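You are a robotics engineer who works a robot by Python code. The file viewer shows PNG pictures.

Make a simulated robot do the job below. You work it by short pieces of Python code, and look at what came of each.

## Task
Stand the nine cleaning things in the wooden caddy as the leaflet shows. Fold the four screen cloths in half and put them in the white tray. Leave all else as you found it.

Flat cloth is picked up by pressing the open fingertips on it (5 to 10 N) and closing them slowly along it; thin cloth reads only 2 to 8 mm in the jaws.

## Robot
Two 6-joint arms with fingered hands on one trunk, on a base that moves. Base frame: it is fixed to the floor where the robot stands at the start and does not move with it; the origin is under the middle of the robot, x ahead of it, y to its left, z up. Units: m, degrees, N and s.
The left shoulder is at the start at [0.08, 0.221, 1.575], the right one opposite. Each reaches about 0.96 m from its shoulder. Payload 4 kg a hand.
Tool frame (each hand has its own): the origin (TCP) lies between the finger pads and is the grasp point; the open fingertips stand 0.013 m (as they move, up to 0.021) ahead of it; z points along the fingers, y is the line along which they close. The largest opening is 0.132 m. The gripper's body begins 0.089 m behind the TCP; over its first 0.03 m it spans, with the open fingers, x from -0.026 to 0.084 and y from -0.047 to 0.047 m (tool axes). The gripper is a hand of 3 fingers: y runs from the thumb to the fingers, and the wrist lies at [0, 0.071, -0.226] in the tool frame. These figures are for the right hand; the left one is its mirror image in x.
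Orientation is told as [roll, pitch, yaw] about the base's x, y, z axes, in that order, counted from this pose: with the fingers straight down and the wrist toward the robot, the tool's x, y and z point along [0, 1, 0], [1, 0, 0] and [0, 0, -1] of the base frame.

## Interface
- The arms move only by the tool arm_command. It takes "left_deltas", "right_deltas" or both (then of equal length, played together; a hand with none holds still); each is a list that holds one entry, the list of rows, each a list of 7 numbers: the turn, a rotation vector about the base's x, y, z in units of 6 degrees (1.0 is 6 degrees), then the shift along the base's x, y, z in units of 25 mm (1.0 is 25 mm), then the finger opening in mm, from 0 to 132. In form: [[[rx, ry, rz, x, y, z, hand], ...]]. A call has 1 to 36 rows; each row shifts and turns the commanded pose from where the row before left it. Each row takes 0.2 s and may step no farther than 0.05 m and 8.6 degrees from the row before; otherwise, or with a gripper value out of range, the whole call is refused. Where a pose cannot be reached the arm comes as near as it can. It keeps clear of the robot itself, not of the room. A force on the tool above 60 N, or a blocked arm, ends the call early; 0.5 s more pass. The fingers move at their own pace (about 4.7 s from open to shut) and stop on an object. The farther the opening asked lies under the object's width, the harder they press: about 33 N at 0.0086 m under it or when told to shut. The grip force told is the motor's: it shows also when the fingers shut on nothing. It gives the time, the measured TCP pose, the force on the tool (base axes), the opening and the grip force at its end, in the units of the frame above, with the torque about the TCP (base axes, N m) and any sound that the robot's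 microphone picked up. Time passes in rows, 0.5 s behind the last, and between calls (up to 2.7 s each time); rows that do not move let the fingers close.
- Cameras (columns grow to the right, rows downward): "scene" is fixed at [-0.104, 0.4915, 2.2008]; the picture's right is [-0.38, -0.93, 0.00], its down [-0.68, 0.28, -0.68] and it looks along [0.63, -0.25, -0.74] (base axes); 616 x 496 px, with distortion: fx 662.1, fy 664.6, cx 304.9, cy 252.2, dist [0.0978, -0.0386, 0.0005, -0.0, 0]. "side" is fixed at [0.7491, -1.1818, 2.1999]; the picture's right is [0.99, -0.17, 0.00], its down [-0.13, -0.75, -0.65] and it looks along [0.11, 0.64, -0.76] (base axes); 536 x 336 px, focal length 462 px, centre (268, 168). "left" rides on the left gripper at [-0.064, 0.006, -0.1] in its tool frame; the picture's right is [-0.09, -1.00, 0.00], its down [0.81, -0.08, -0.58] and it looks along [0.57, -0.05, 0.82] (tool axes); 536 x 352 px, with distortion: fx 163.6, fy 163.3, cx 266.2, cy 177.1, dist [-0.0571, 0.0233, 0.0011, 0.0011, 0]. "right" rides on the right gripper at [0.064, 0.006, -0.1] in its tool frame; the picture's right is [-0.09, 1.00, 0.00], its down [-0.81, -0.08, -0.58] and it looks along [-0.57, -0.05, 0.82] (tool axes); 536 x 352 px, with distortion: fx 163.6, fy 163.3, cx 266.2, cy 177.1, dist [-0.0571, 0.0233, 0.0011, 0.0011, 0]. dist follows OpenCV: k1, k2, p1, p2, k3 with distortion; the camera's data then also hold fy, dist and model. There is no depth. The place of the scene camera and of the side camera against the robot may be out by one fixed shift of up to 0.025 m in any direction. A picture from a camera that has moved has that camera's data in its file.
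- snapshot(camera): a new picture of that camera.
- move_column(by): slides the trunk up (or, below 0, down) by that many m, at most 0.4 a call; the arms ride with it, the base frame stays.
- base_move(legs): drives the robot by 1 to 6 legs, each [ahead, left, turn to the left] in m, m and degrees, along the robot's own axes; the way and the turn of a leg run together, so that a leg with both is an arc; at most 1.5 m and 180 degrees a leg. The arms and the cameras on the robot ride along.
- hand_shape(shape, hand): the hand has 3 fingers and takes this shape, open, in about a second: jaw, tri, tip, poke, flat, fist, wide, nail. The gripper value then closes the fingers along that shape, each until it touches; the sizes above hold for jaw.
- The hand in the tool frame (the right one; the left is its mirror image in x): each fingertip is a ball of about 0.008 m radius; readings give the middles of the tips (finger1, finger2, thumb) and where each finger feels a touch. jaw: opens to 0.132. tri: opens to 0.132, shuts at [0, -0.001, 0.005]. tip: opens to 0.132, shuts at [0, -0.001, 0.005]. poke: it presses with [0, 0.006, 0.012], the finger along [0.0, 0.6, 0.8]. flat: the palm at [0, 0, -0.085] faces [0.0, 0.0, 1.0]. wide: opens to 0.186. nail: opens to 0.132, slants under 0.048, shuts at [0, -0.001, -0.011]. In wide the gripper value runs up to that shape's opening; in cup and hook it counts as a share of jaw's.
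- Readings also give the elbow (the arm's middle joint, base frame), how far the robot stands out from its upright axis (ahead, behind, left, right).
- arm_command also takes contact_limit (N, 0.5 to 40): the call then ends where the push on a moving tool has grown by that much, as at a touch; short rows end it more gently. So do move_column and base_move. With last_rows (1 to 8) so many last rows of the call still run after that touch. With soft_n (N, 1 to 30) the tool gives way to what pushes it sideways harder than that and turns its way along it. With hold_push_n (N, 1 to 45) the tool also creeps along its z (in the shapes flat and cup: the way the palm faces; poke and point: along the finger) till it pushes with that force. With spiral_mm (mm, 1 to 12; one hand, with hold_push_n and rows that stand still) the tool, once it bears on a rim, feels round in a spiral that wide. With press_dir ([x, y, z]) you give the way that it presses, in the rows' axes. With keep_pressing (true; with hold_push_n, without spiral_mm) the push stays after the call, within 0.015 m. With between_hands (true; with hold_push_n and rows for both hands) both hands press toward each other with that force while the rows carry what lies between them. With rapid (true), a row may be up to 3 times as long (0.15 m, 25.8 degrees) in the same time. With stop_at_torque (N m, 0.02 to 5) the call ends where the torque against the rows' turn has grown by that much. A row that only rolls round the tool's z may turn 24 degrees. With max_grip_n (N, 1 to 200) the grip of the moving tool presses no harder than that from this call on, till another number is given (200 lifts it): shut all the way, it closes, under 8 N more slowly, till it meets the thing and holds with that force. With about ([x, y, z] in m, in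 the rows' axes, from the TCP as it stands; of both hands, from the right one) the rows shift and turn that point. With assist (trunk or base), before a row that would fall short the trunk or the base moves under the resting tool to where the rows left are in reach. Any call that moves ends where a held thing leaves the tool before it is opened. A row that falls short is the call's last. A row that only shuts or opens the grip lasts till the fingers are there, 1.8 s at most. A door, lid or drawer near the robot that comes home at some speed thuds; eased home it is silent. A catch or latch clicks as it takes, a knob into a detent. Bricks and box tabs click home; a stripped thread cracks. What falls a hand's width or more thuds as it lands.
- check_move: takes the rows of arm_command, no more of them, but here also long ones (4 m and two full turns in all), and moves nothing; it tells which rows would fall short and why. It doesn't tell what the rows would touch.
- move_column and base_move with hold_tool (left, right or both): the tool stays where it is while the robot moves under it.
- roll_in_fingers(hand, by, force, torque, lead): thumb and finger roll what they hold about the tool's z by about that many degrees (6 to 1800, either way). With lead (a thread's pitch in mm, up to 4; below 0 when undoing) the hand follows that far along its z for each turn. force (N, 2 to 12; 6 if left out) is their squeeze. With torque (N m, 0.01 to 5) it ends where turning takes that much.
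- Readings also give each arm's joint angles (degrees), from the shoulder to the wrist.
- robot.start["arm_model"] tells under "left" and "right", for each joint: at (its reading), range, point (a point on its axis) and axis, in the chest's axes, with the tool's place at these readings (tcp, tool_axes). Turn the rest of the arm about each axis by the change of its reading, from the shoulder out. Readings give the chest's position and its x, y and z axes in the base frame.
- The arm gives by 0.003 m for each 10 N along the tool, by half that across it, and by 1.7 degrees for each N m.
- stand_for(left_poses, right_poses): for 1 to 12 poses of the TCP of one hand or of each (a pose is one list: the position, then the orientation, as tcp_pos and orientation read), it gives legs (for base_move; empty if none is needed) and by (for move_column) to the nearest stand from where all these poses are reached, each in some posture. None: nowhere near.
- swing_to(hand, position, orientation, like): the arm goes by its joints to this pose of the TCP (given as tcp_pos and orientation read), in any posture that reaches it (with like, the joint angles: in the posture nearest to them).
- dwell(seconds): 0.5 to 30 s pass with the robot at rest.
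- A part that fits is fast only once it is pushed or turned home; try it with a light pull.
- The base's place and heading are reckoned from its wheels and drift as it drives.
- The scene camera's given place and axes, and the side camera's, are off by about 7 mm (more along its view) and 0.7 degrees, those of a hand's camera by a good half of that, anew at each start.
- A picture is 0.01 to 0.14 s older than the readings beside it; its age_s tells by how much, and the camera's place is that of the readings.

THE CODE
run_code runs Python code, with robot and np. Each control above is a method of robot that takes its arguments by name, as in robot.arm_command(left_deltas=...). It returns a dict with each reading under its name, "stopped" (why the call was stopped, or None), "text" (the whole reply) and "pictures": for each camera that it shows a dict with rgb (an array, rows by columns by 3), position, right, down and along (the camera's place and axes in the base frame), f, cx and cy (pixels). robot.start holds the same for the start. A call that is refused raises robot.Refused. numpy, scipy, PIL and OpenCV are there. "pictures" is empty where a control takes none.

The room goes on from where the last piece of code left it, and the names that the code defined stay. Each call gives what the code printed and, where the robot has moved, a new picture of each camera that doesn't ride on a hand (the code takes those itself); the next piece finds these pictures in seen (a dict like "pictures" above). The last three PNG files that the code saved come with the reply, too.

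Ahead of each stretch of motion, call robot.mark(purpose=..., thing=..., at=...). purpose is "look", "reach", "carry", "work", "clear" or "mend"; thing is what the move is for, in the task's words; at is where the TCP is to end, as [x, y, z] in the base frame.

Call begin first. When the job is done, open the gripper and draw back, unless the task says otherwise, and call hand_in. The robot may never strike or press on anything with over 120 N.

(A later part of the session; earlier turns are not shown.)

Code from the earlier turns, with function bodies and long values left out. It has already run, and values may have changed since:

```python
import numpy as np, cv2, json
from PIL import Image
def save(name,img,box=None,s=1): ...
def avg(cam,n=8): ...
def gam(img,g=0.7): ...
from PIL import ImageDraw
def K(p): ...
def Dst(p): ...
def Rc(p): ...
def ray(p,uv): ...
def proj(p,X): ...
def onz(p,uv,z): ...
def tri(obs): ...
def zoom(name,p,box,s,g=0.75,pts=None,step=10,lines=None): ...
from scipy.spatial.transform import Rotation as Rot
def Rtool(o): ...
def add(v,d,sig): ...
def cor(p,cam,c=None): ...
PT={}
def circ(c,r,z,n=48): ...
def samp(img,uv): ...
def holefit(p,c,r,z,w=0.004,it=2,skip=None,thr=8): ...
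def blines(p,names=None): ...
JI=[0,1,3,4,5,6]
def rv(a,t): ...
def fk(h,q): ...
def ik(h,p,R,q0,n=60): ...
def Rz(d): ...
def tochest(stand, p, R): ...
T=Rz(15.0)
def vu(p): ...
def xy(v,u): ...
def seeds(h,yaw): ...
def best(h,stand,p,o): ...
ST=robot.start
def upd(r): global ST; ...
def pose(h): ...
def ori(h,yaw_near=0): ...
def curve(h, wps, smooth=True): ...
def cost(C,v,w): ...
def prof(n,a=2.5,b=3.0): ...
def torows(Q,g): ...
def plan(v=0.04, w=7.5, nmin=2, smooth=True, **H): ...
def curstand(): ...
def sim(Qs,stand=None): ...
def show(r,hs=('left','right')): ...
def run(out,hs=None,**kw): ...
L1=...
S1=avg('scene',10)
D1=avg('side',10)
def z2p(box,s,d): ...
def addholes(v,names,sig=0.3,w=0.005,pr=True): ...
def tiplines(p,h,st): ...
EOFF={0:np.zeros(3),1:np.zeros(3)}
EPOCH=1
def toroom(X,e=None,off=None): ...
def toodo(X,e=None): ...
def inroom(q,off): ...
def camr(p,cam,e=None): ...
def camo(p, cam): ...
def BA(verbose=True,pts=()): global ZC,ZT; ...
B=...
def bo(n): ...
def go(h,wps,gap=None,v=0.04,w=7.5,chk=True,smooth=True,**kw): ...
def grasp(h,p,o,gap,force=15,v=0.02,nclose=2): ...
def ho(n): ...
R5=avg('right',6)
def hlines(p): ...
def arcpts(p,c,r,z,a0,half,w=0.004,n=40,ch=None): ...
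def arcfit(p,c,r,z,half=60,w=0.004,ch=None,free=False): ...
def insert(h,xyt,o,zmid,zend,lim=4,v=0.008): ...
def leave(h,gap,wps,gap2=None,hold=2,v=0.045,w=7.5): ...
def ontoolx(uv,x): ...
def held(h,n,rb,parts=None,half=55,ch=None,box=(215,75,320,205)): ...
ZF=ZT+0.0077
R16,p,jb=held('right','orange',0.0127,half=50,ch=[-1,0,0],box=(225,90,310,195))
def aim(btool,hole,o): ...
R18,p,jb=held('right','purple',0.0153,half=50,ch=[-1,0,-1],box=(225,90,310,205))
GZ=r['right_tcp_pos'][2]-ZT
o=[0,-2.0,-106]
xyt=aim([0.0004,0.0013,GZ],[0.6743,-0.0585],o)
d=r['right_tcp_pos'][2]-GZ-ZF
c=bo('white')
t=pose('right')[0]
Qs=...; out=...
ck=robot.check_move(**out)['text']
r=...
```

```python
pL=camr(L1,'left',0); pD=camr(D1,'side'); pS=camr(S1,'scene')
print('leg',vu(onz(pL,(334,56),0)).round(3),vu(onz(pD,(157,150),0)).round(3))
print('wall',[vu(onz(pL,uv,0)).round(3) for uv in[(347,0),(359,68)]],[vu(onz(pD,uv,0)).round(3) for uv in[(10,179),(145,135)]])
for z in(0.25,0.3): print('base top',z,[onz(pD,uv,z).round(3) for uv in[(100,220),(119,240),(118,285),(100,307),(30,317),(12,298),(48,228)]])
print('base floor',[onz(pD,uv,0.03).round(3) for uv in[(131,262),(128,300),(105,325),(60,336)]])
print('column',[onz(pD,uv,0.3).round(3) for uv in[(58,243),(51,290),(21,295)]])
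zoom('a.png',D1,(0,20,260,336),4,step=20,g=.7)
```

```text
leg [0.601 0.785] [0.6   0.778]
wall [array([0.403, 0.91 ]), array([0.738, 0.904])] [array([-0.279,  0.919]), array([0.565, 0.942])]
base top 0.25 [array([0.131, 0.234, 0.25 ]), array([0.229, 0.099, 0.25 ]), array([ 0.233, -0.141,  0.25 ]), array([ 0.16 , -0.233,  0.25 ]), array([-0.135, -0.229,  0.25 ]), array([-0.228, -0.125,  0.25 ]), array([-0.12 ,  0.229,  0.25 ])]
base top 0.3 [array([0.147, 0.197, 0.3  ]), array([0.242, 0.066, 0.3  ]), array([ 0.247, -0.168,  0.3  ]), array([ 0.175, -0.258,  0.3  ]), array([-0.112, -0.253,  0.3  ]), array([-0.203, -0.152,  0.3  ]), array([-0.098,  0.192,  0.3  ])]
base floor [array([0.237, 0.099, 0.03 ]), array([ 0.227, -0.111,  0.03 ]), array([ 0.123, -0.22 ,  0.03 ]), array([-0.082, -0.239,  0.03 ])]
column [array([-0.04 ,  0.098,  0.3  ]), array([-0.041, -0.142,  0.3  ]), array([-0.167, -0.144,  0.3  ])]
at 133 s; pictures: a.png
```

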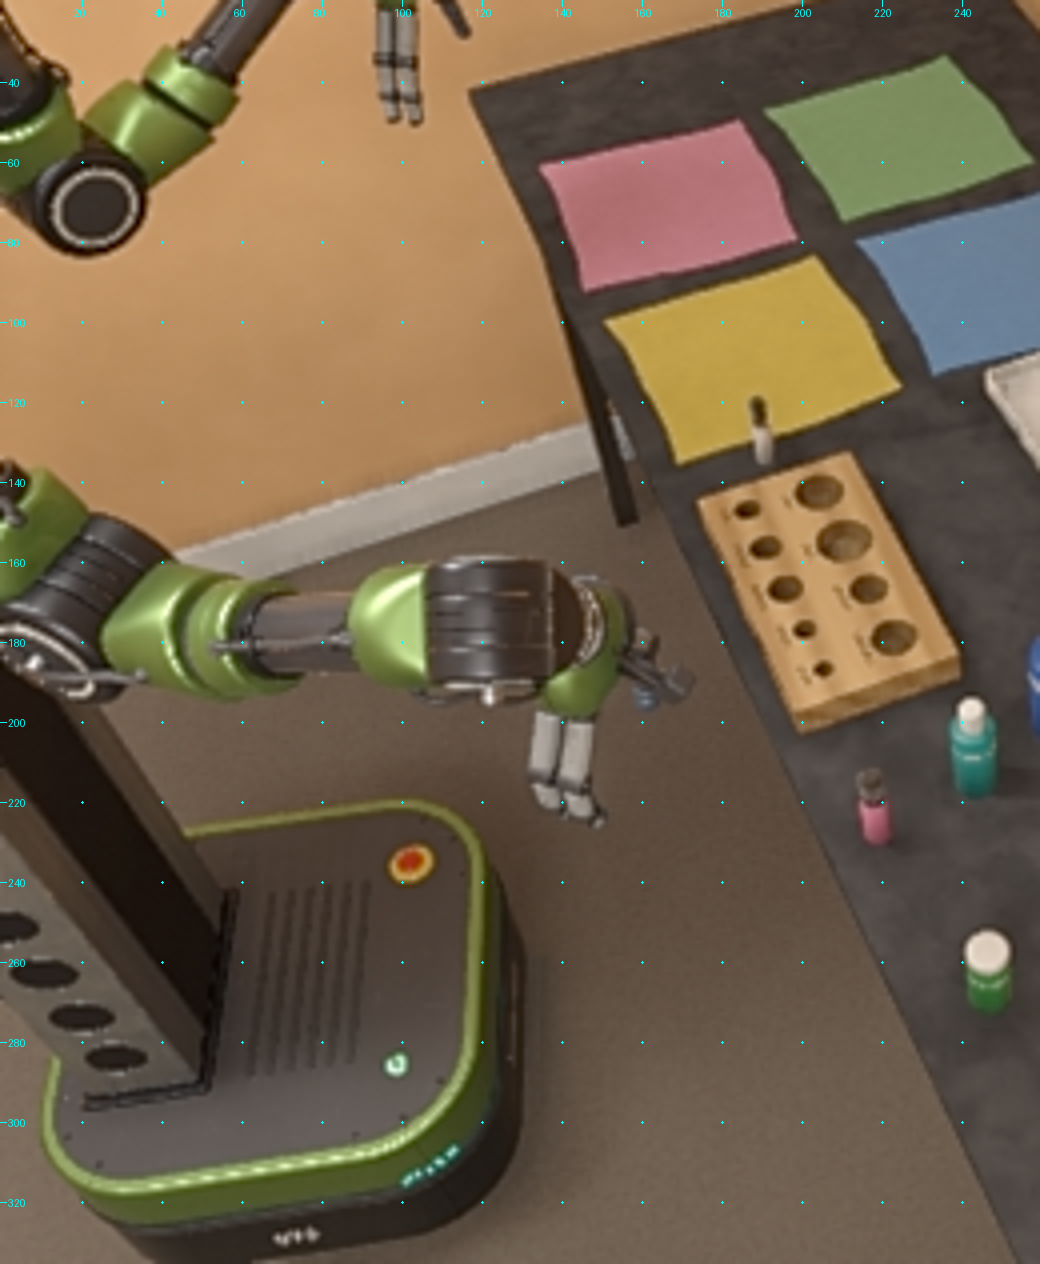

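```python
def jpath(h,qt,n):
    sd=curstand(); q0=np.array(ST[h+'_joint angles'])[JI]; pr=prof(n)/prof(n)[-1]; M=Rz(sd[2]); Ps=[];Rs=[]
    for s in pr:
        x,R,_,_=fk(h,q0+(np.array(qt)-q0)*s); Ps.append(M@x); Rs.append(M@R)
    p0,R0_=pose(h); Ps=np.array(Ps); Ps=Ps-Ps[0]+p0
    return Ps,Rs
def rowsPR(Ps,Rs,g):
    return [[*map(float,Rot.from_matrix(Rs[i]@Rs[i-1].T).as_rotvec(degrees=True)/6),*map(float,(Ps[i]-Ps[i-1])/.025),float(g)] for i in range(1,len(Ps))]
r=grasp('left',[c[0]-0.0003,c[1]-0.0005,0.847],[0,0,-100],34,force=12,nclose=3)
GZ=r['left_tcp_pos'][2]-ZT
assert len(r.get('left_touch',[]))==3 and 0.003<r['left_finger_gap']<0.022
hc=ho('white')
out,Qs=plan(v=0.028,left=([([c[0]-0.002,c[1]-0.004,0.895],[0,0,-100]),([0.622,0.11,0.968],[0,0,-106]),([0.66,-0.04,0.968],[0,0,-116]),([*hc,ZC+GZ+0.04],[0,0,-120])],0))
sim(Qs); n=len(out['left_deltas'][0])
pc,R=tochest(curstand(),[0.93,-0.30,1.02],Rtool([0,0,145])); qt,e,m,_=ik('right',pc,R,[0,0,110,-30,-85,-130]); print(qt.round(),e,m)
Ps,Rs=jpath('right',qt,n); print(Ps.round(3)[::3]); rr=rowsPR(Ps,Rs,40); print(np.linalg.norm(np.array(rr)[:,:3],axis=1).max()*6)
out['right_deltas']=[rr]
```

```text
t 137.1 stopped None base [0.3893, -0.2142, 16.0] chest z 1.4951
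  left [0.6482, 0.2098, 0.8469] [-0.1, 0.0, -99.9] F [-1.5, -0.5, 2.1] T [0.0, -0.31, -0.05] gap 0.011 grip 8.7 q [12.3, -17.5, 0.0, 105.0, -34.1, -64.5, -119.5]
[[-0.0115, 0.0115, 0.0055], [0.0119, 0.0127, 0.0047], [-0.0002, -0.0145, 0.0034]]
['left_touch: [[-0.0059, 0.0076, 0.0045], [0.0084, 0.0087, 0.0047], [-0.0004, -0.0076, 0.004]]']
left rows 18 min margin 9 at 14 max err 0.0000 elbow z 1.12 q end [ -54.  -10.  111.  -41. -103.  -91.]
[  -7.    2.  115.  -33.  -93. -131.] 3.91836009816743e-05 22.39562897647022
[[ 0.939 -0.352  1.   ]
 [ 0.95  -0.326  1.007]
 [ 0.954 -0.293  1.01 ]
 [ 0.946 -0.274  1.008]
 [ 0.936 -0.275  1.005]
 [ 0.929 -0.292  1.01 ]
 [ 0.929 -0.307  1.018]]
9.414358443557077
at 137 s; pictures: scene, side
```

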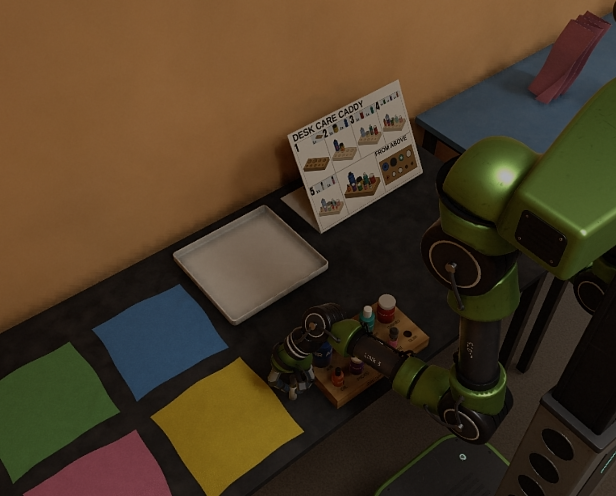

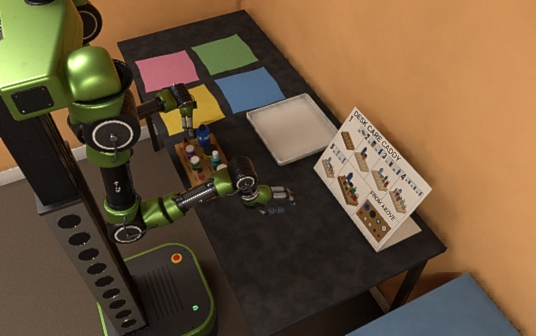

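```python
out,Qs=plan(v=0.025,left=([([c[0]-0.002,c[1]-0.004,0.895],[0,0,-100]),([0.622,0.11,0.968],[0,0,-106]),([0.66,-0.04,0.968],[0,0,-116]),([*hc,ZC+GZ+0.04],[0,0,-120])],0))
n=len(out['left_deltas'][0])
pc,R=tochest(curstand(),[0.94,-0.34,1.02],Rtool([0,0,140])); qt,e,m,_=ik('right',pc,R,[0,0,110,-30,-85,-130])
Ps,Rs=jpath('right',qt,n); rr=rowsPR(Ps,Rs,40); print(n,np.linalg.norm(np.array(rr)[:,:3],axis=1).max()*6); out['right_deltas']=[rr]
ck=robot.check_move(**out)['text']; print(ck)
if 'fall short' not in ck:
    robot.mark(purpose='carry',thing='white slim brush',at=[*map(float,hc),0.855])
    r=run(out)
    L22,p,jb=held('left','white',0.009,half=60,ch=[-1,-1,-1],box=(230,90,315,195)); ST22=ST
    print(arcfit(p,ho('white'),0.0099,ZC,half=80,w=0.004,ch=[1,1,0])); print(r['left_touch'])
```

```text
20 8.085325150838518
every row is in reach
left fingertips at the last pose, as now bent (base frame): [[0.674, -0.112, 0.917], [0.693, -0.126, 0.917], [0.697, -0.096, 0.918]]
right fingertips at the last pose, as now bent (base frame): [[0.913, -0.341, 1.014], [0.929, -0.322, 1.014], [0.957, -0.362, 1.015]]
t 141.6 stopped None base [0.3893, -0.2142, 16.0] chest z 1.4951
  left [0.6893, -0.1089, 0.9219] [0.3, -0.1, -120.0] F [-1.6, -0.2, 2.6] T [-0.08, -0.3, -0.05] gap 0.0106 grip 12.0 q [-52.6, -10.9, 0.0, 112.0, -40.8, -102.4, -91.9]
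  right [0.9388, -0.3471, 1.0188] [0.0, -0.1, 139.8] F [-0.5, -6.1, 0.5] T [0.92, -0.07, 0.22] gap 0.0408 grip 0.0 q [-0.8, 2.4, 0.0, 114.9, -32.5, -92.3, -131.9]
bottom [ 0.6909 -0.1093] res 0.14 n 40 in tool [ 1.4 -0.5 45.6] hole [ 0.6886 -0.1087]
(array([ 0.68937181, -0.10966028]), np.float64(0.0099), np.float64(7.160899301344656e-05), 40)
[[-0.0072, 0.0075, 0.0049], [0.0081, 0.01, 0.005], [0.0003, -0.0073, 0.0035]]
at 142 s; pictures: scene, side, a.png, b.png
```

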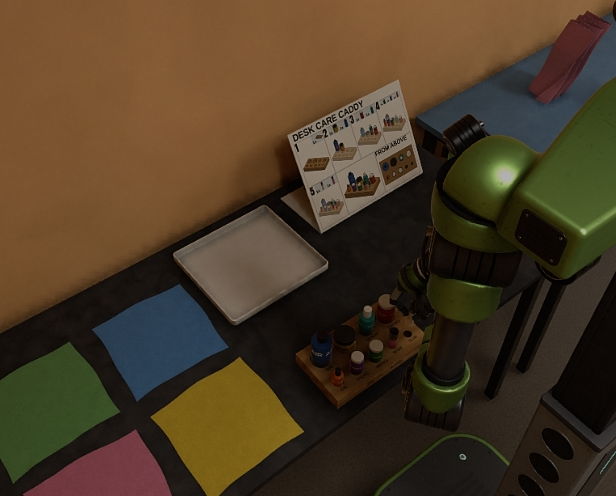

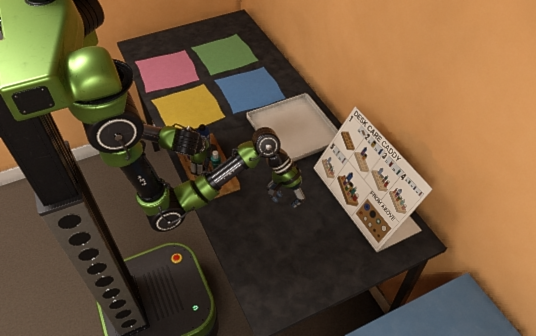

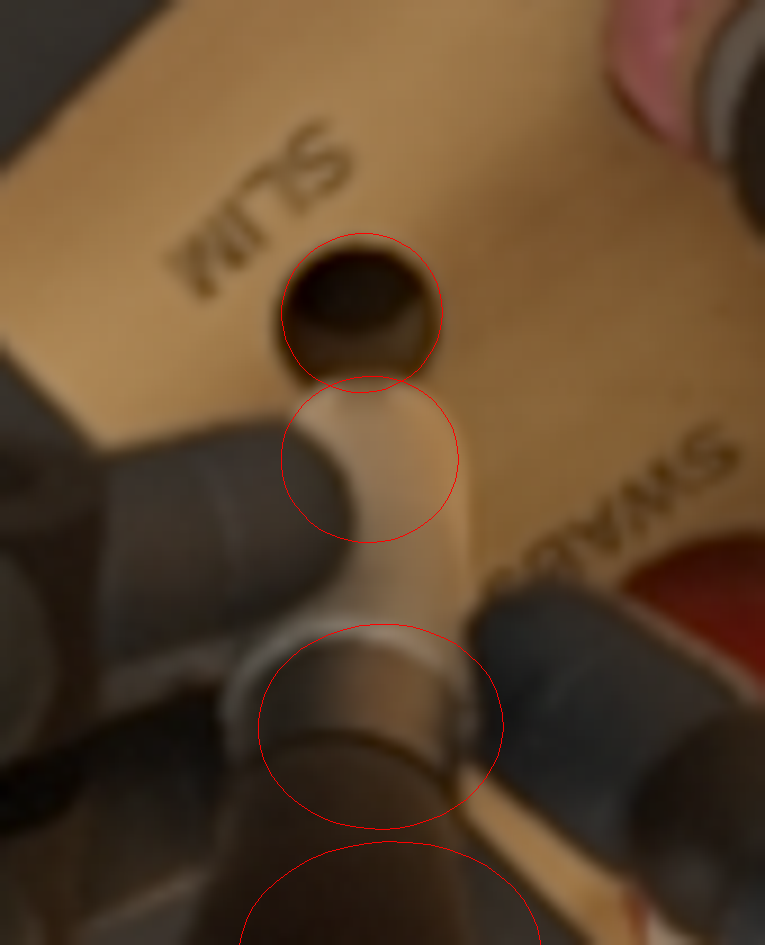

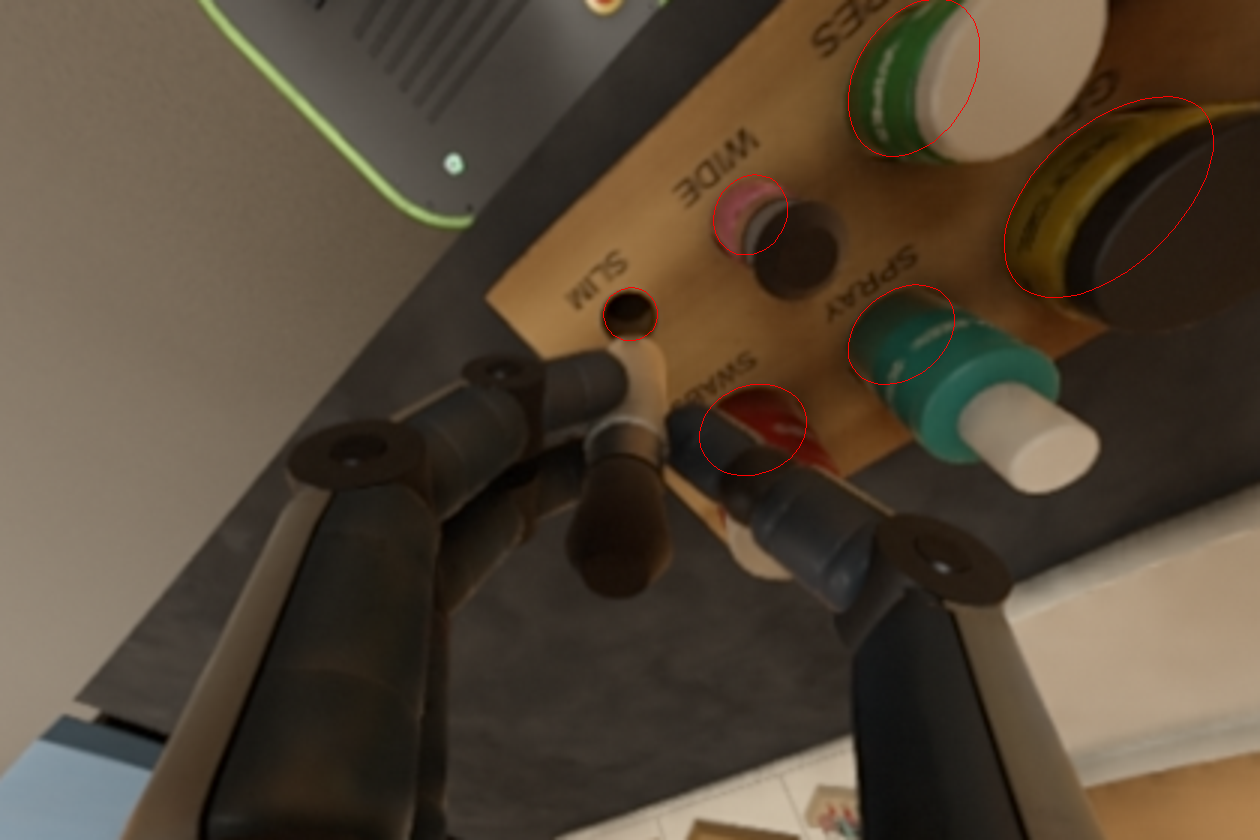

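```python
o=[0,-2.8,-120]; xyt=aim([0.0015,-0.0006,GZ],[0.6891,-0.1095],o); print(xyt)
r=insert('left',xyt,o,ZC+GZ+0.016,ZF+GZ-0.004)
d=r['left_tcp_pos'][2]-GZ-ZF; print('above floor',d)
L23=avg('left',4); zoom('a.png',L23,(60,20,480,300),3,step=0,g=.8)
```

```text
[ 0.68861548 -0.10733921]
t 145.4 stopped stopped in row 12 (left hand): the force on the tool changed by as much as was asked; the commanded pose now lies on the row's line, as far along as the tool got base [0.3893, -0.2142, 16.0] chest z 1.4951
  left [0.6891, -0.1072, 0.854] [0.0, -2.6, -120.1] F [-0.3, 0.0, 2.3] T [0.02, 0.01, 0.0] gap 0.0113 grip 12.1 q [-50.5, -11.0, 0.0, 101.2, -37.4, -92.8, -86.5]
['left_touch: [[-0.0068, 0.007, 0.0036], [0.0079, 0.0075, 0.0037], [0.0002, -0.0072, 0.0043]]']
above floor -0.0005082059287996321
at 145 s; pictures: scene, side, a.png
```

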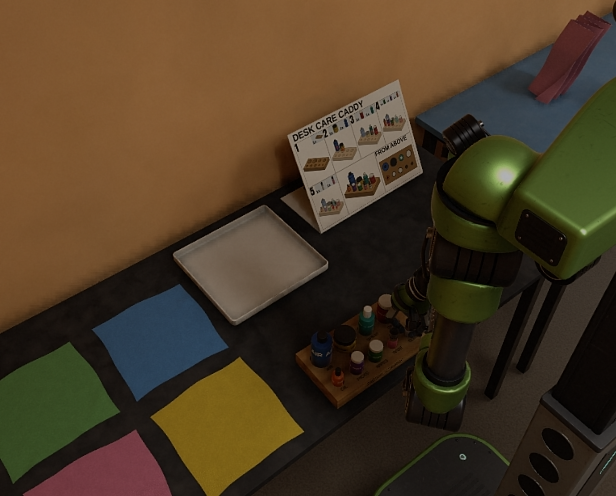

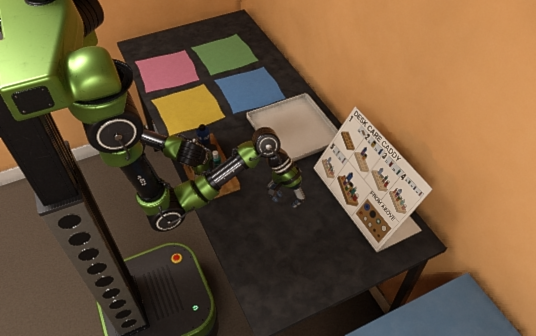

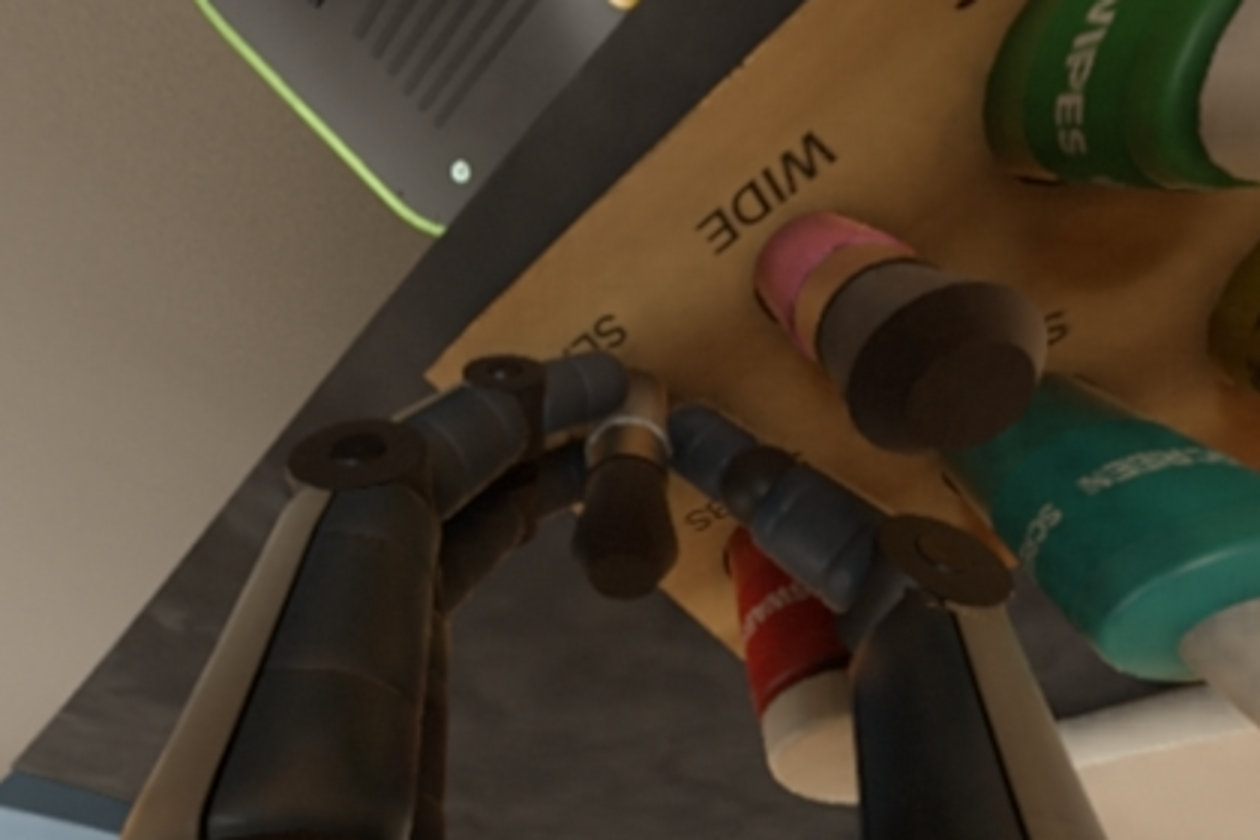

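```python
def ortho(p,v0,v1,u0,u1,z,res=0.001,e_room=True):
    vs=np.arange(v1,v0,-res); us=np.arange(u1,u0,-res); U,V=np.meshgrid(us,vs)
    X=np.c_[V.ravel(),U.ravel(),np.full(V.size,z)]@T.T; uv=proj(p,X)
    Xc=(X-p['position'])@Rc(p).T; bad=(Xc[:,2]<0.02)|(np.hypot(Xc[:,0],Xc[:,1])>2.3*Xc[:,2]); uv[bad]=-10
    img=np.asarray(p.get('f32',p['rgb']),np.float32)
    return cv2.remap(img,uv[:,0].reshape(V.shape).astype(np.float32),uv[:,1].reshape(V.shape).astype(np.float32),cv2.INTER_CUBIC).clip(0,255)
def osave(name,ps,box,z,res=0.001,g=0.7,step=0.05,pts=()):
    v0,v1,u0,u1=box; ims=[]
    for p in ps:
        im=Image.fromarray(gam(ortho(p,*box,z,res),g)); d=ImageDraw.Draw(im)
        for v in np.arange(np.ceil(v0/step)*step,v1,step):
            d.text((2,(v1-v)/res-5),'%.2f'%v,fill='cyan')
            for u in np.arange(np.ceil(u0/step)*step,u1,step):
                x,y=(u1-u)/res,(v1-v)/res; d.line([(x-2,y),(x+2,y)],fill='cyan'); d.line([(x,y-2),(x,y+2)],fill='cyan')
        for u in np.arange(np.ceil(u0/step)*step,u1,step): d.text(((u1-u)/res-12,2),'%.2f'%u,fill='cyan')
        for v,u in pts: x,y=(u1-u)/res,(v1-v)/res; d.ellipse([x-4,y-4,x+4,y+4],outline='red')
        ims.append(np.array(im))
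    Image.fromarray(np.hstack(ims)).save(name)
S2=avg('scene',6)
osave('a.png',[camr(S2,'scene')],(0.55,1.32,-0.38,0.70),ZT+0.001)
osave('b.png',[camr(D1,'side')],(0.55,1.32,-0.38,0.70),ZT+0.001)
osave('c.png',[camr(S2,'scene'),camr(D1,'side')],(0.90,1.28,-0.32,0.08),ZT+0.02,res=0.0006)
for k in 'bygp': print(k,[vu(PT['t_'+k+c_]).round(4).tolist() for c_ in('nr','nl','fr','fl')])
```

```text
b [[0.8922, 0.0756], [0.8942, 0.3264], [1.1458, 0.0701], [1.1487, 0.3212]]
y [[0.5996, 0.0612], [0.5889, 0.3114], [0.8536, 0.0698], [0.842, 0.3204]]
g [[0.8947, 0.3669], [0.8788, 0.6166], [1.1477, 0.379], [1.1374, 0.6363]]
p [[0.5815, 0.3722], [0.5923, 0.6221], [0.8352, 0.3586], [0.8451, 0.6092]]
at 145 s; pictures: a.png, b.png, c.png
```

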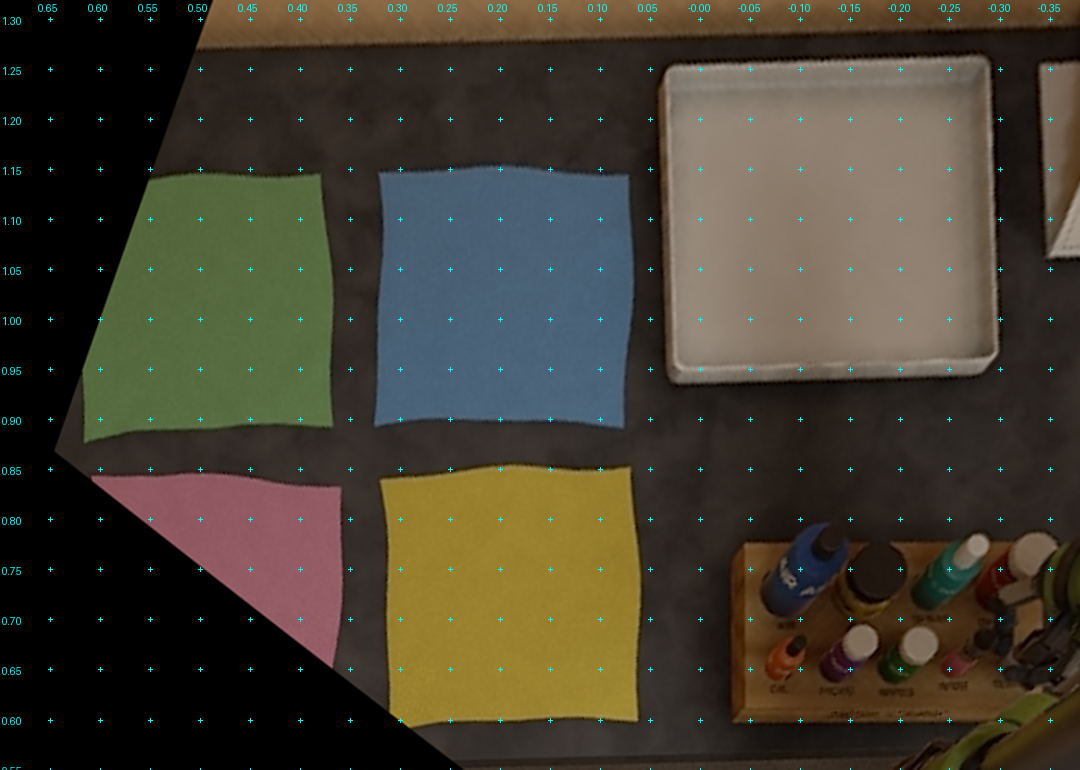

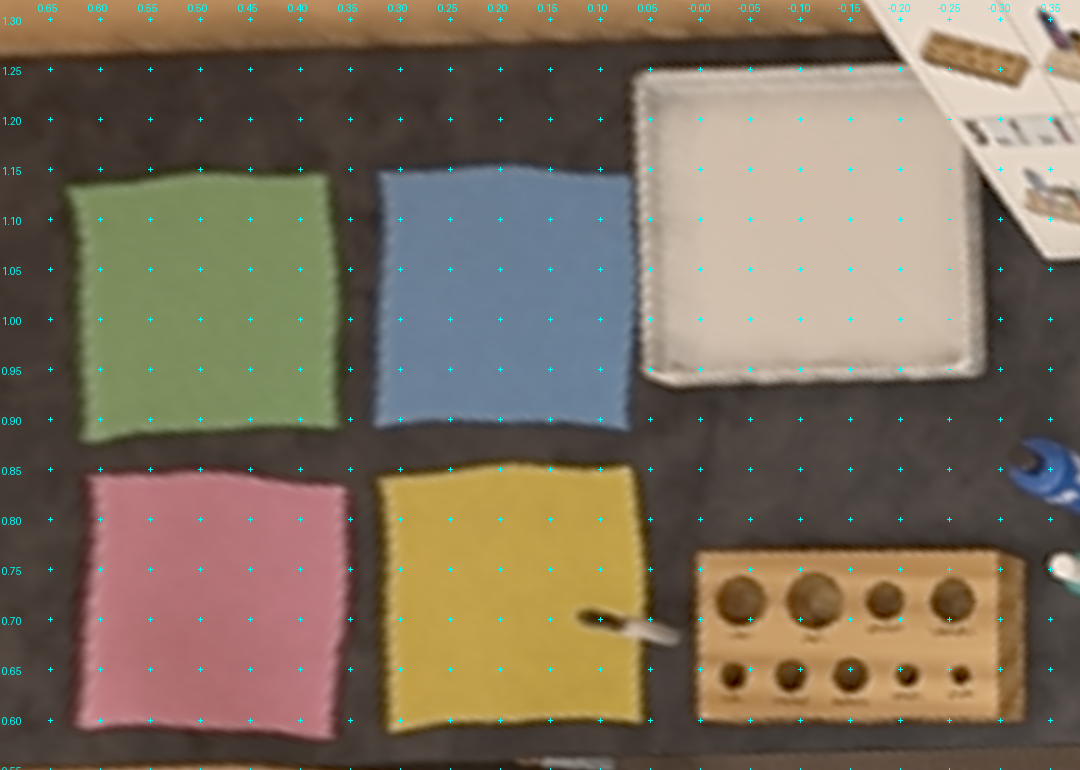

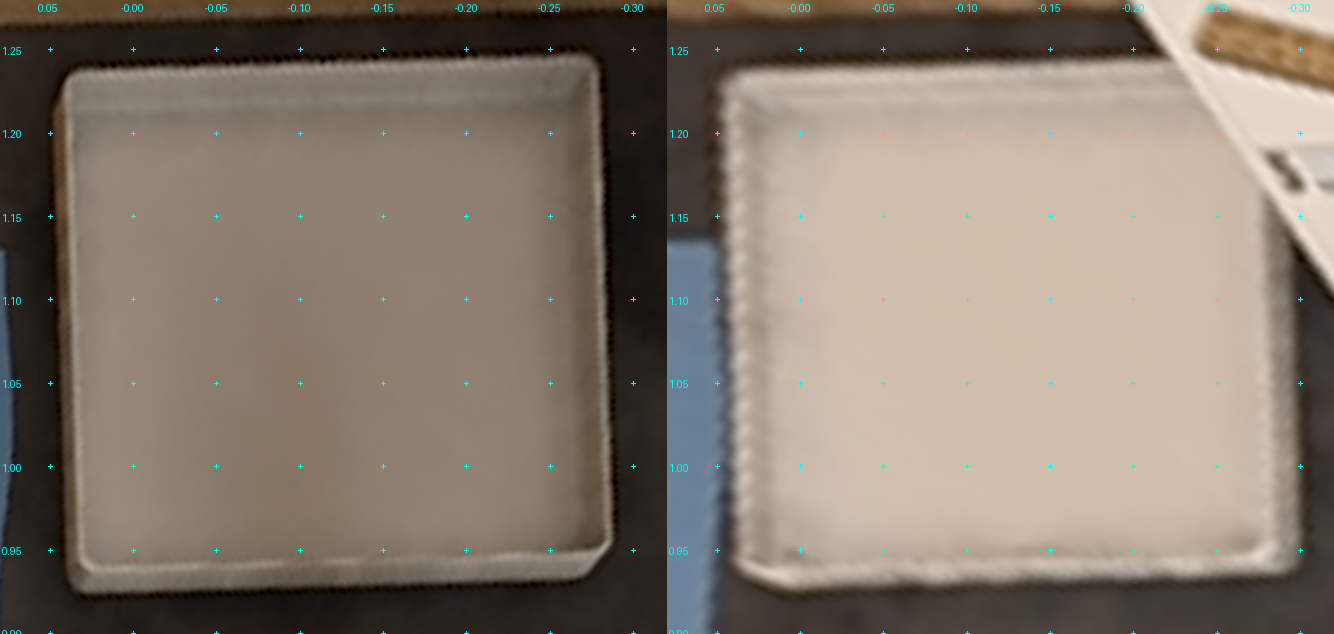

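```python
def body(a,l,z,sd=None):
    sd=sd or curstand(); return np.array([sd[0],sd[1],0])+Rz(sd[2])@np.array([a,l,0])+[0,0,z]
t=pose('left')[0]; hd=15.8
pl=body(0.57,0.095,0.975); pr_=body(0.57,-0.095,0.975)
out,Qs=plan(v=0.035,w=7,left=([([t[0],t[1],0.915],[0,-2,-120]),([0.75,-0.06,0.972],[0,0,-135]),(pl,[0,0,hd-180])],28),right=([(pr_,[0,0,hd+180])],50))
for i,rw in enumerate(out['left_deltas'][0]):
    if Qs['left'][i,2]>0.92: rw[6]=50.
out['left_deltas'][0]=[[0,0,0,0,0,0,28]]*3+out['left_deltas'][0]
out['right_deltas'][0]=[[0,0,0,0,0,0,50]]*3+out['right_deltas'][0]
sim(Qs); ck=robot.check_move(**out)['text']; print(ck)
if 'fall short' not in ck:
    robot.mark(purpose='clear',thing='white slim brush',at=[*map(float,pl)])
    r=run(out)
    L24=avg('left',4); R24=avg('right',4); ST24=ST
    zoom('a.png',L24,(0,0,536,352),2,step=0,g=.8); zoom('b.png',R24,(0,0,536,352),2,step=0,g=.8)
```

```text
left rows 13 min margin 9 at 13 max err 0.0001 elbow z 1.12 q end [ -17.   10.   98.  -11.  -69. -163.]
right rows 13 min margin 9 at 13 max err 0.0001 elbow z 1.12 q end [ -17.   10.   98.  -11.  -69. -163.]
every row is in reach
left fingertips at the last pose, as now bent (base frame): [[0.897, 0.043, 0.97], [0.902, 0.02, 0.97], [0.924, 0.038, 0.972]]
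right fingertips at the last pose, as now bent (base frame): [[0.939, -0.167, 0.97], [0.933, -0.144, 0.97], [0.991, -0.14, 0.971]]
t 150.0 stopped None base [0.3893, -0.2142, 16.0] chest z 1.4951
  left [0.9107, 0.0347, 0.9741] [-0.3, -0.1, -164.0] F [-0.3, -0.6, -0.2] T [0.08, -0.07, 0.01] gap 0.0506 grip 0.0 q [-16.1, 9.7, 0.0, 98.3, -11.3, -69.5, -163.6]
  right [0.9632, -0.1478, 0.9751] [0.0, -0.2, -164.2] F [-0.2, -7.3, 1.2] T [1.12, -0.04, 0.28] gap 0.0502 grip 0.1 q [-17.4, 10.2, 0.0, 97.7, -11.8, -69.7, -162.3]
at 150 s; pictures: scene, side, a.png, b.png
```

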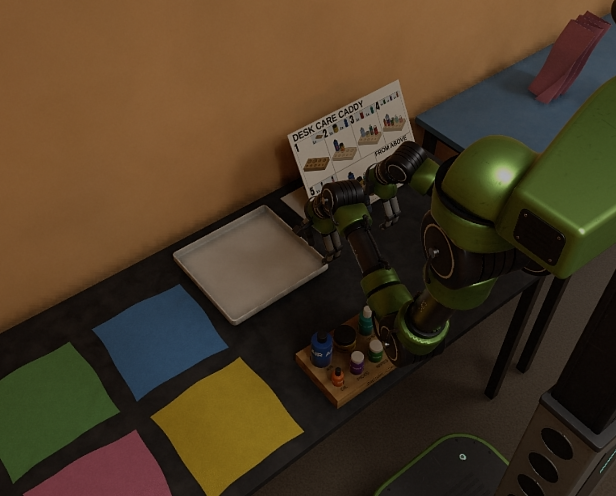

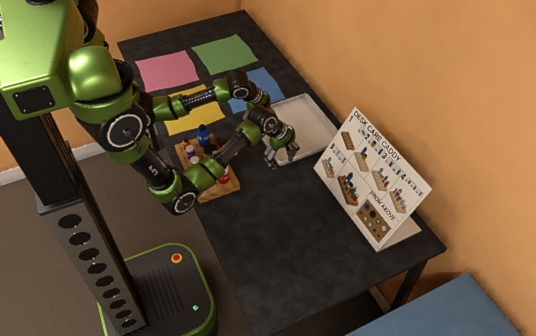

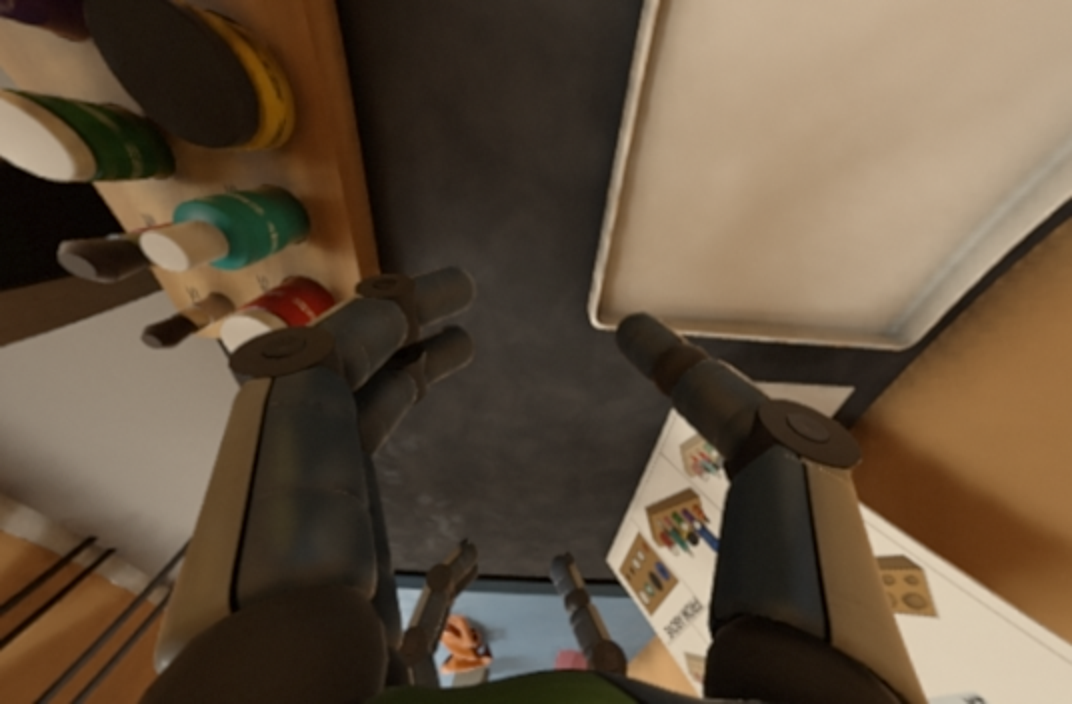

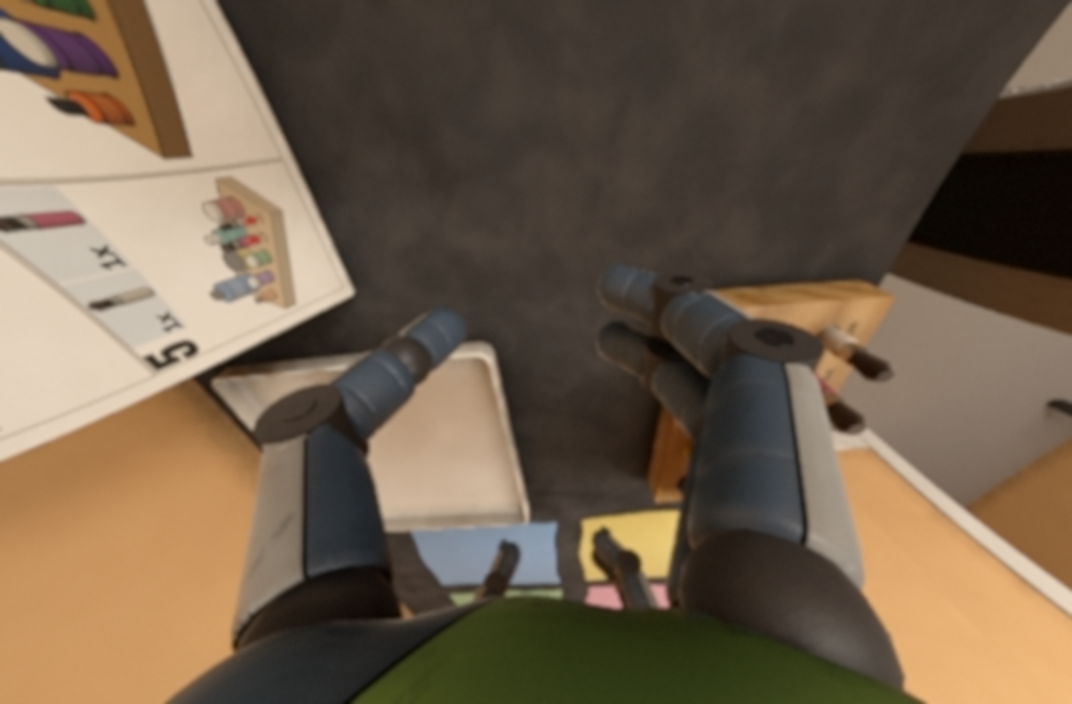

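```python
def mid(): return (pose('left')[0]+pose('right')[0])/2
def tv(Xodo): return vu(toroom(Xodo))
def od(v,u,z): return toodo([*xy(v,u),z])
def leg_to(v,u,turn=0):
    d=od(v,u,0)-mid(); d[2]=0; l=Rz(curstand()[2]+turn/2).T@d; return [float(l[0]),float(l[1]),float(turn)]
lg=leg_to(1.023,0.193); print(tv(mid()),lg)
robot.mark(purpose='reach',thing='blue screen cloth',at=[*map(float,od(1.023,0.193,0.975))])
r=upd(robot.base_move(legs=[lg])); show(r); print(tv(pose('left')[0]),tv(pose('right')[0]))
L25=avg('left',4); R25=avg('right',4); ST25=ST
osave('a.png',[camr(L25,'left'),camr(R25,'right')],(0.80,1.25,-0.05,0.45),ZT+0.001,res=0.0007,pts=[vu(PT[k]) for k in PT if k.startswith('t_')])
```

```text
[ 0.8933216 -0.3018404] [0.1346265858126885, 0.4935171581594727, 0.0]
t 152.9 stopped None base [0.3806, 0.2815, 16.5] chest z 1.4951
  left [0.9052, 0.5429, 0.9739] [-0.1, -0.1, -163.7] F [-0.3, 0.4, -0.3] T [-0.04, -0.07, -0.01] gap 0.0506 grip 0.1 q [-16.3, 9.6, 0.0, 98.5, -11.5, -69.6, -163.4]
  right [0.9589, 0.3605, 0.9754] [0.1, -0.2, -163.9] F [-0.2, -6.7, 1.0] T [1.01, -0.03, 0.26] gap 0.0502 grip 0.1 q [-17.2, 10.1, 0.0, 98.0, -11.7, -69.8, -162.4]
[1.02216838 0.28445891] [1.02541558 0.09434603]
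at 153 s; pictures: scene, side, a.png
```

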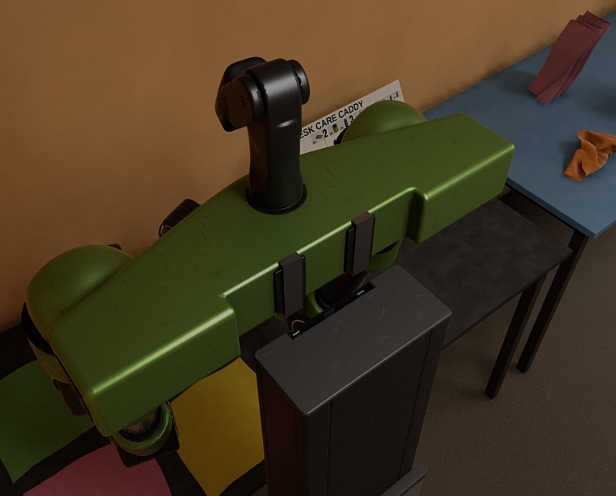

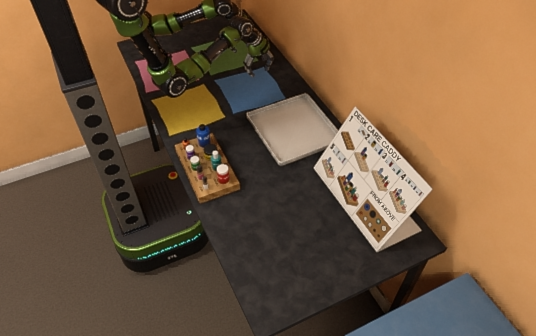

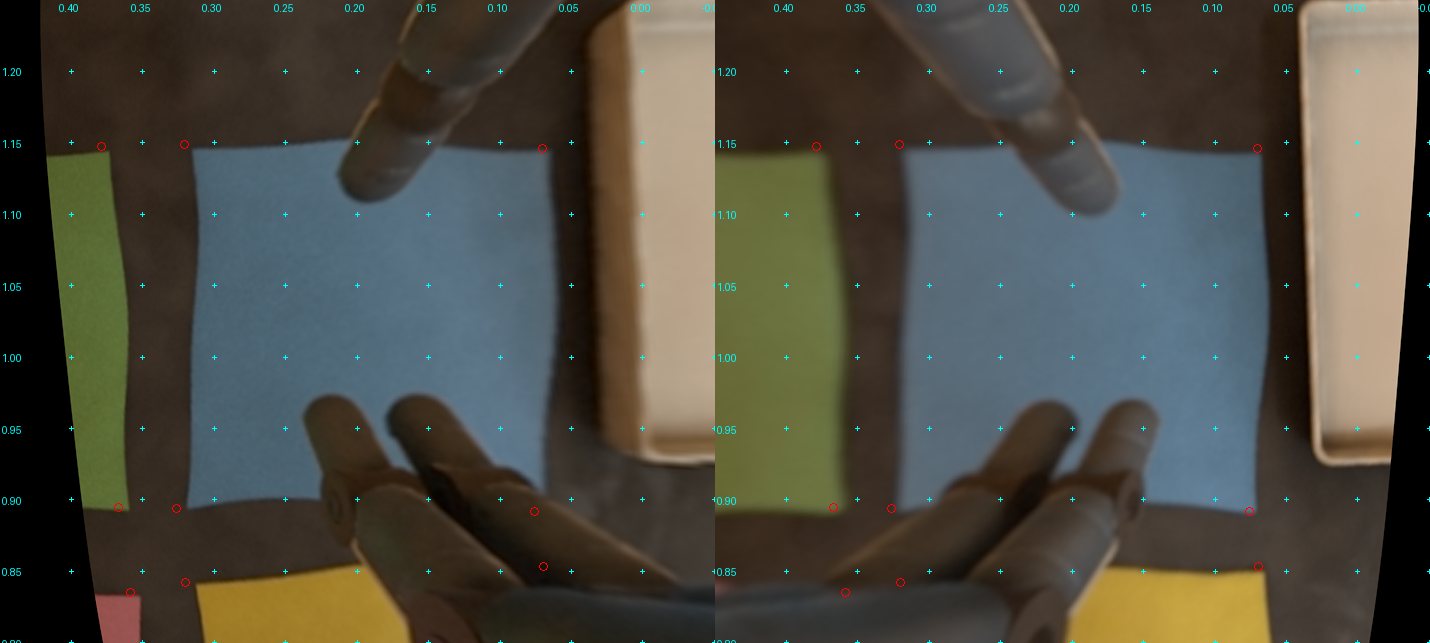

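```python
def newepoch(dv,du,dth=0):
    global EPOCH
    o=EOFF[EPOCH].copy(); EPOCH+=1; o[:2]+=xy(dv,du); o[2]+=np.radians(dth); EOFF[EPOCH]=o
newepoch(0.0015,0.0045)
def yawo(a): return a-np.degrees(EOFF[EPOCH][2])   # room heading -> odometry heading
def two(wl,gap,v=0.04,w=7,half=0.095,smooth=True,nmin=2):
    # wl: list of (v,u,z,heading in the room,pitch)
    H={}
    for h,s in(('left',1),('right',-1)):
        wps=[]
        for vv,uu,z,a,pt in wl:
            c=np.array([*xy(vv,uu),z])+Rz(a)@np.array([0,s*half,0]); wps.append((toodo(c),[0,pt,yawo(a)-180*s]))
        H[h]=(wps,gap)
    return plan(v=v,w=w,smooth=smooth,nmin=nmin,**H)
def ok(out,Qs):
    ck=robot.check_move(**out)['text']
    if 'fall short' in ck: sim(Qs); print(ck); raise RuntimeError('short')
def still(n,g): return [[0,0,0,0,0,0,float(g)]]*n
def touch(r): print({k:v for k,v in r.items() if 'touch' in k or 'mean' in k or 'fingertips' in k})
out,Qs=two([(1.023,0.193,0.88,14.4,-1),(1.023,0.193,0.825,14.4,-1)],50,v=0.03); ok(out,Qs)
robot.mark(purpose='reach',thing='blue screen cloth',at=[*map(float,od(1.023,0.193,0.817))])
r=run(out); touch(r)
robot.mark(purpose='work',thing='blue screen cloth',at=[*map(float,od(1.023,0.193,0.817))])
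r=run({'left_deltas':[still(7,50)],'right_deltas':[still(7,50)]},hold_push_n=6); touch(r)
L26=avg('left',3); R26=avg('right',3)
zoom('a.png',L26,(60,20,480,330),2,step=0,g=.7); zoom('b.png',R26,(60,20,480,330),2,step=0,g=.7)
```

```text
t 155.7 stopped None base [0.3852, 0.2866, 16.2] chest z 1.4951
  left [0.9063, 0.5403, 0.8256] [-0.3, -0.9, -165.1] F [-0.4, -0.2, -0.8] T [0.04, -0.11, -0.02] gap 0.0506 grip 0.0 q [-15.8, 10.5, 0.0, 72.4, -13.1, -45.4, -159.5]
  right [0.9543, 0.3563, 0.8249] [-0.3, -0.9, -165.0] F [-0.1, -6.5, 1.2] T [0.97, -0.01, 0.26] gap 0.0502 grip 0.1 q [-17.4, 10.3, 0.0, 72.6, -15.9, -46.2, -154.1]
{'left_fingertips': [[-0.0121, 0.0326, 0.005], [0.012, 0.0328, 0.0049], [-0.0003, -0.0336, 0.0038]], 'right_fingertips': [[0.0117, 0.0329, 0.0046], [-0.0122, 0.0333, 0.0049], [-0.0001, -0.0335, 0.0041]]}
t 157.5 stopped None base [0.3851, 0.2866, 16.2] chest z 1.4952
  left [0.9076, 0.5406, 0.8149] [-0.3, -0.4, -165.1] F [-1.1, 0.6, 8.2] T [0.06, -0.15, 0.02] gap 0.0497 grip 0.1 q [-15.8, 11.1, 0.0, 69.6, -14.0, -42.8, -158.6]
  right [0.9541, 0.3566, 0.8181] [-0.3, -0.9, -164.9] F [-0.2, -6.8, 1.6] T [1.0, -0.02, 0.25] gap 0.0502 grip 0.2 q [-17.4, 10.7, 0.0, 70.8, -16.3, -44.9, -153.5]
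{'left_mean force': [-0.46, 0.1, 2.48], 'left_fingertips': [[-0.0121, 0.0326, 0.005], [0.012, 0.0328, 0.0049], [-0.0004, -0.0328, 0.0044]], 'right_mean force': [0.0, -6.79, 1.12], 'right_fingertips': [[0.0117, 0.0329, 0.0046], [-0.0122, 0.0333, 0.0049], [-0.0001, -0.0335, 0.0041]]}
at 158 s; pictures: scene, side, a.png, b.png
```

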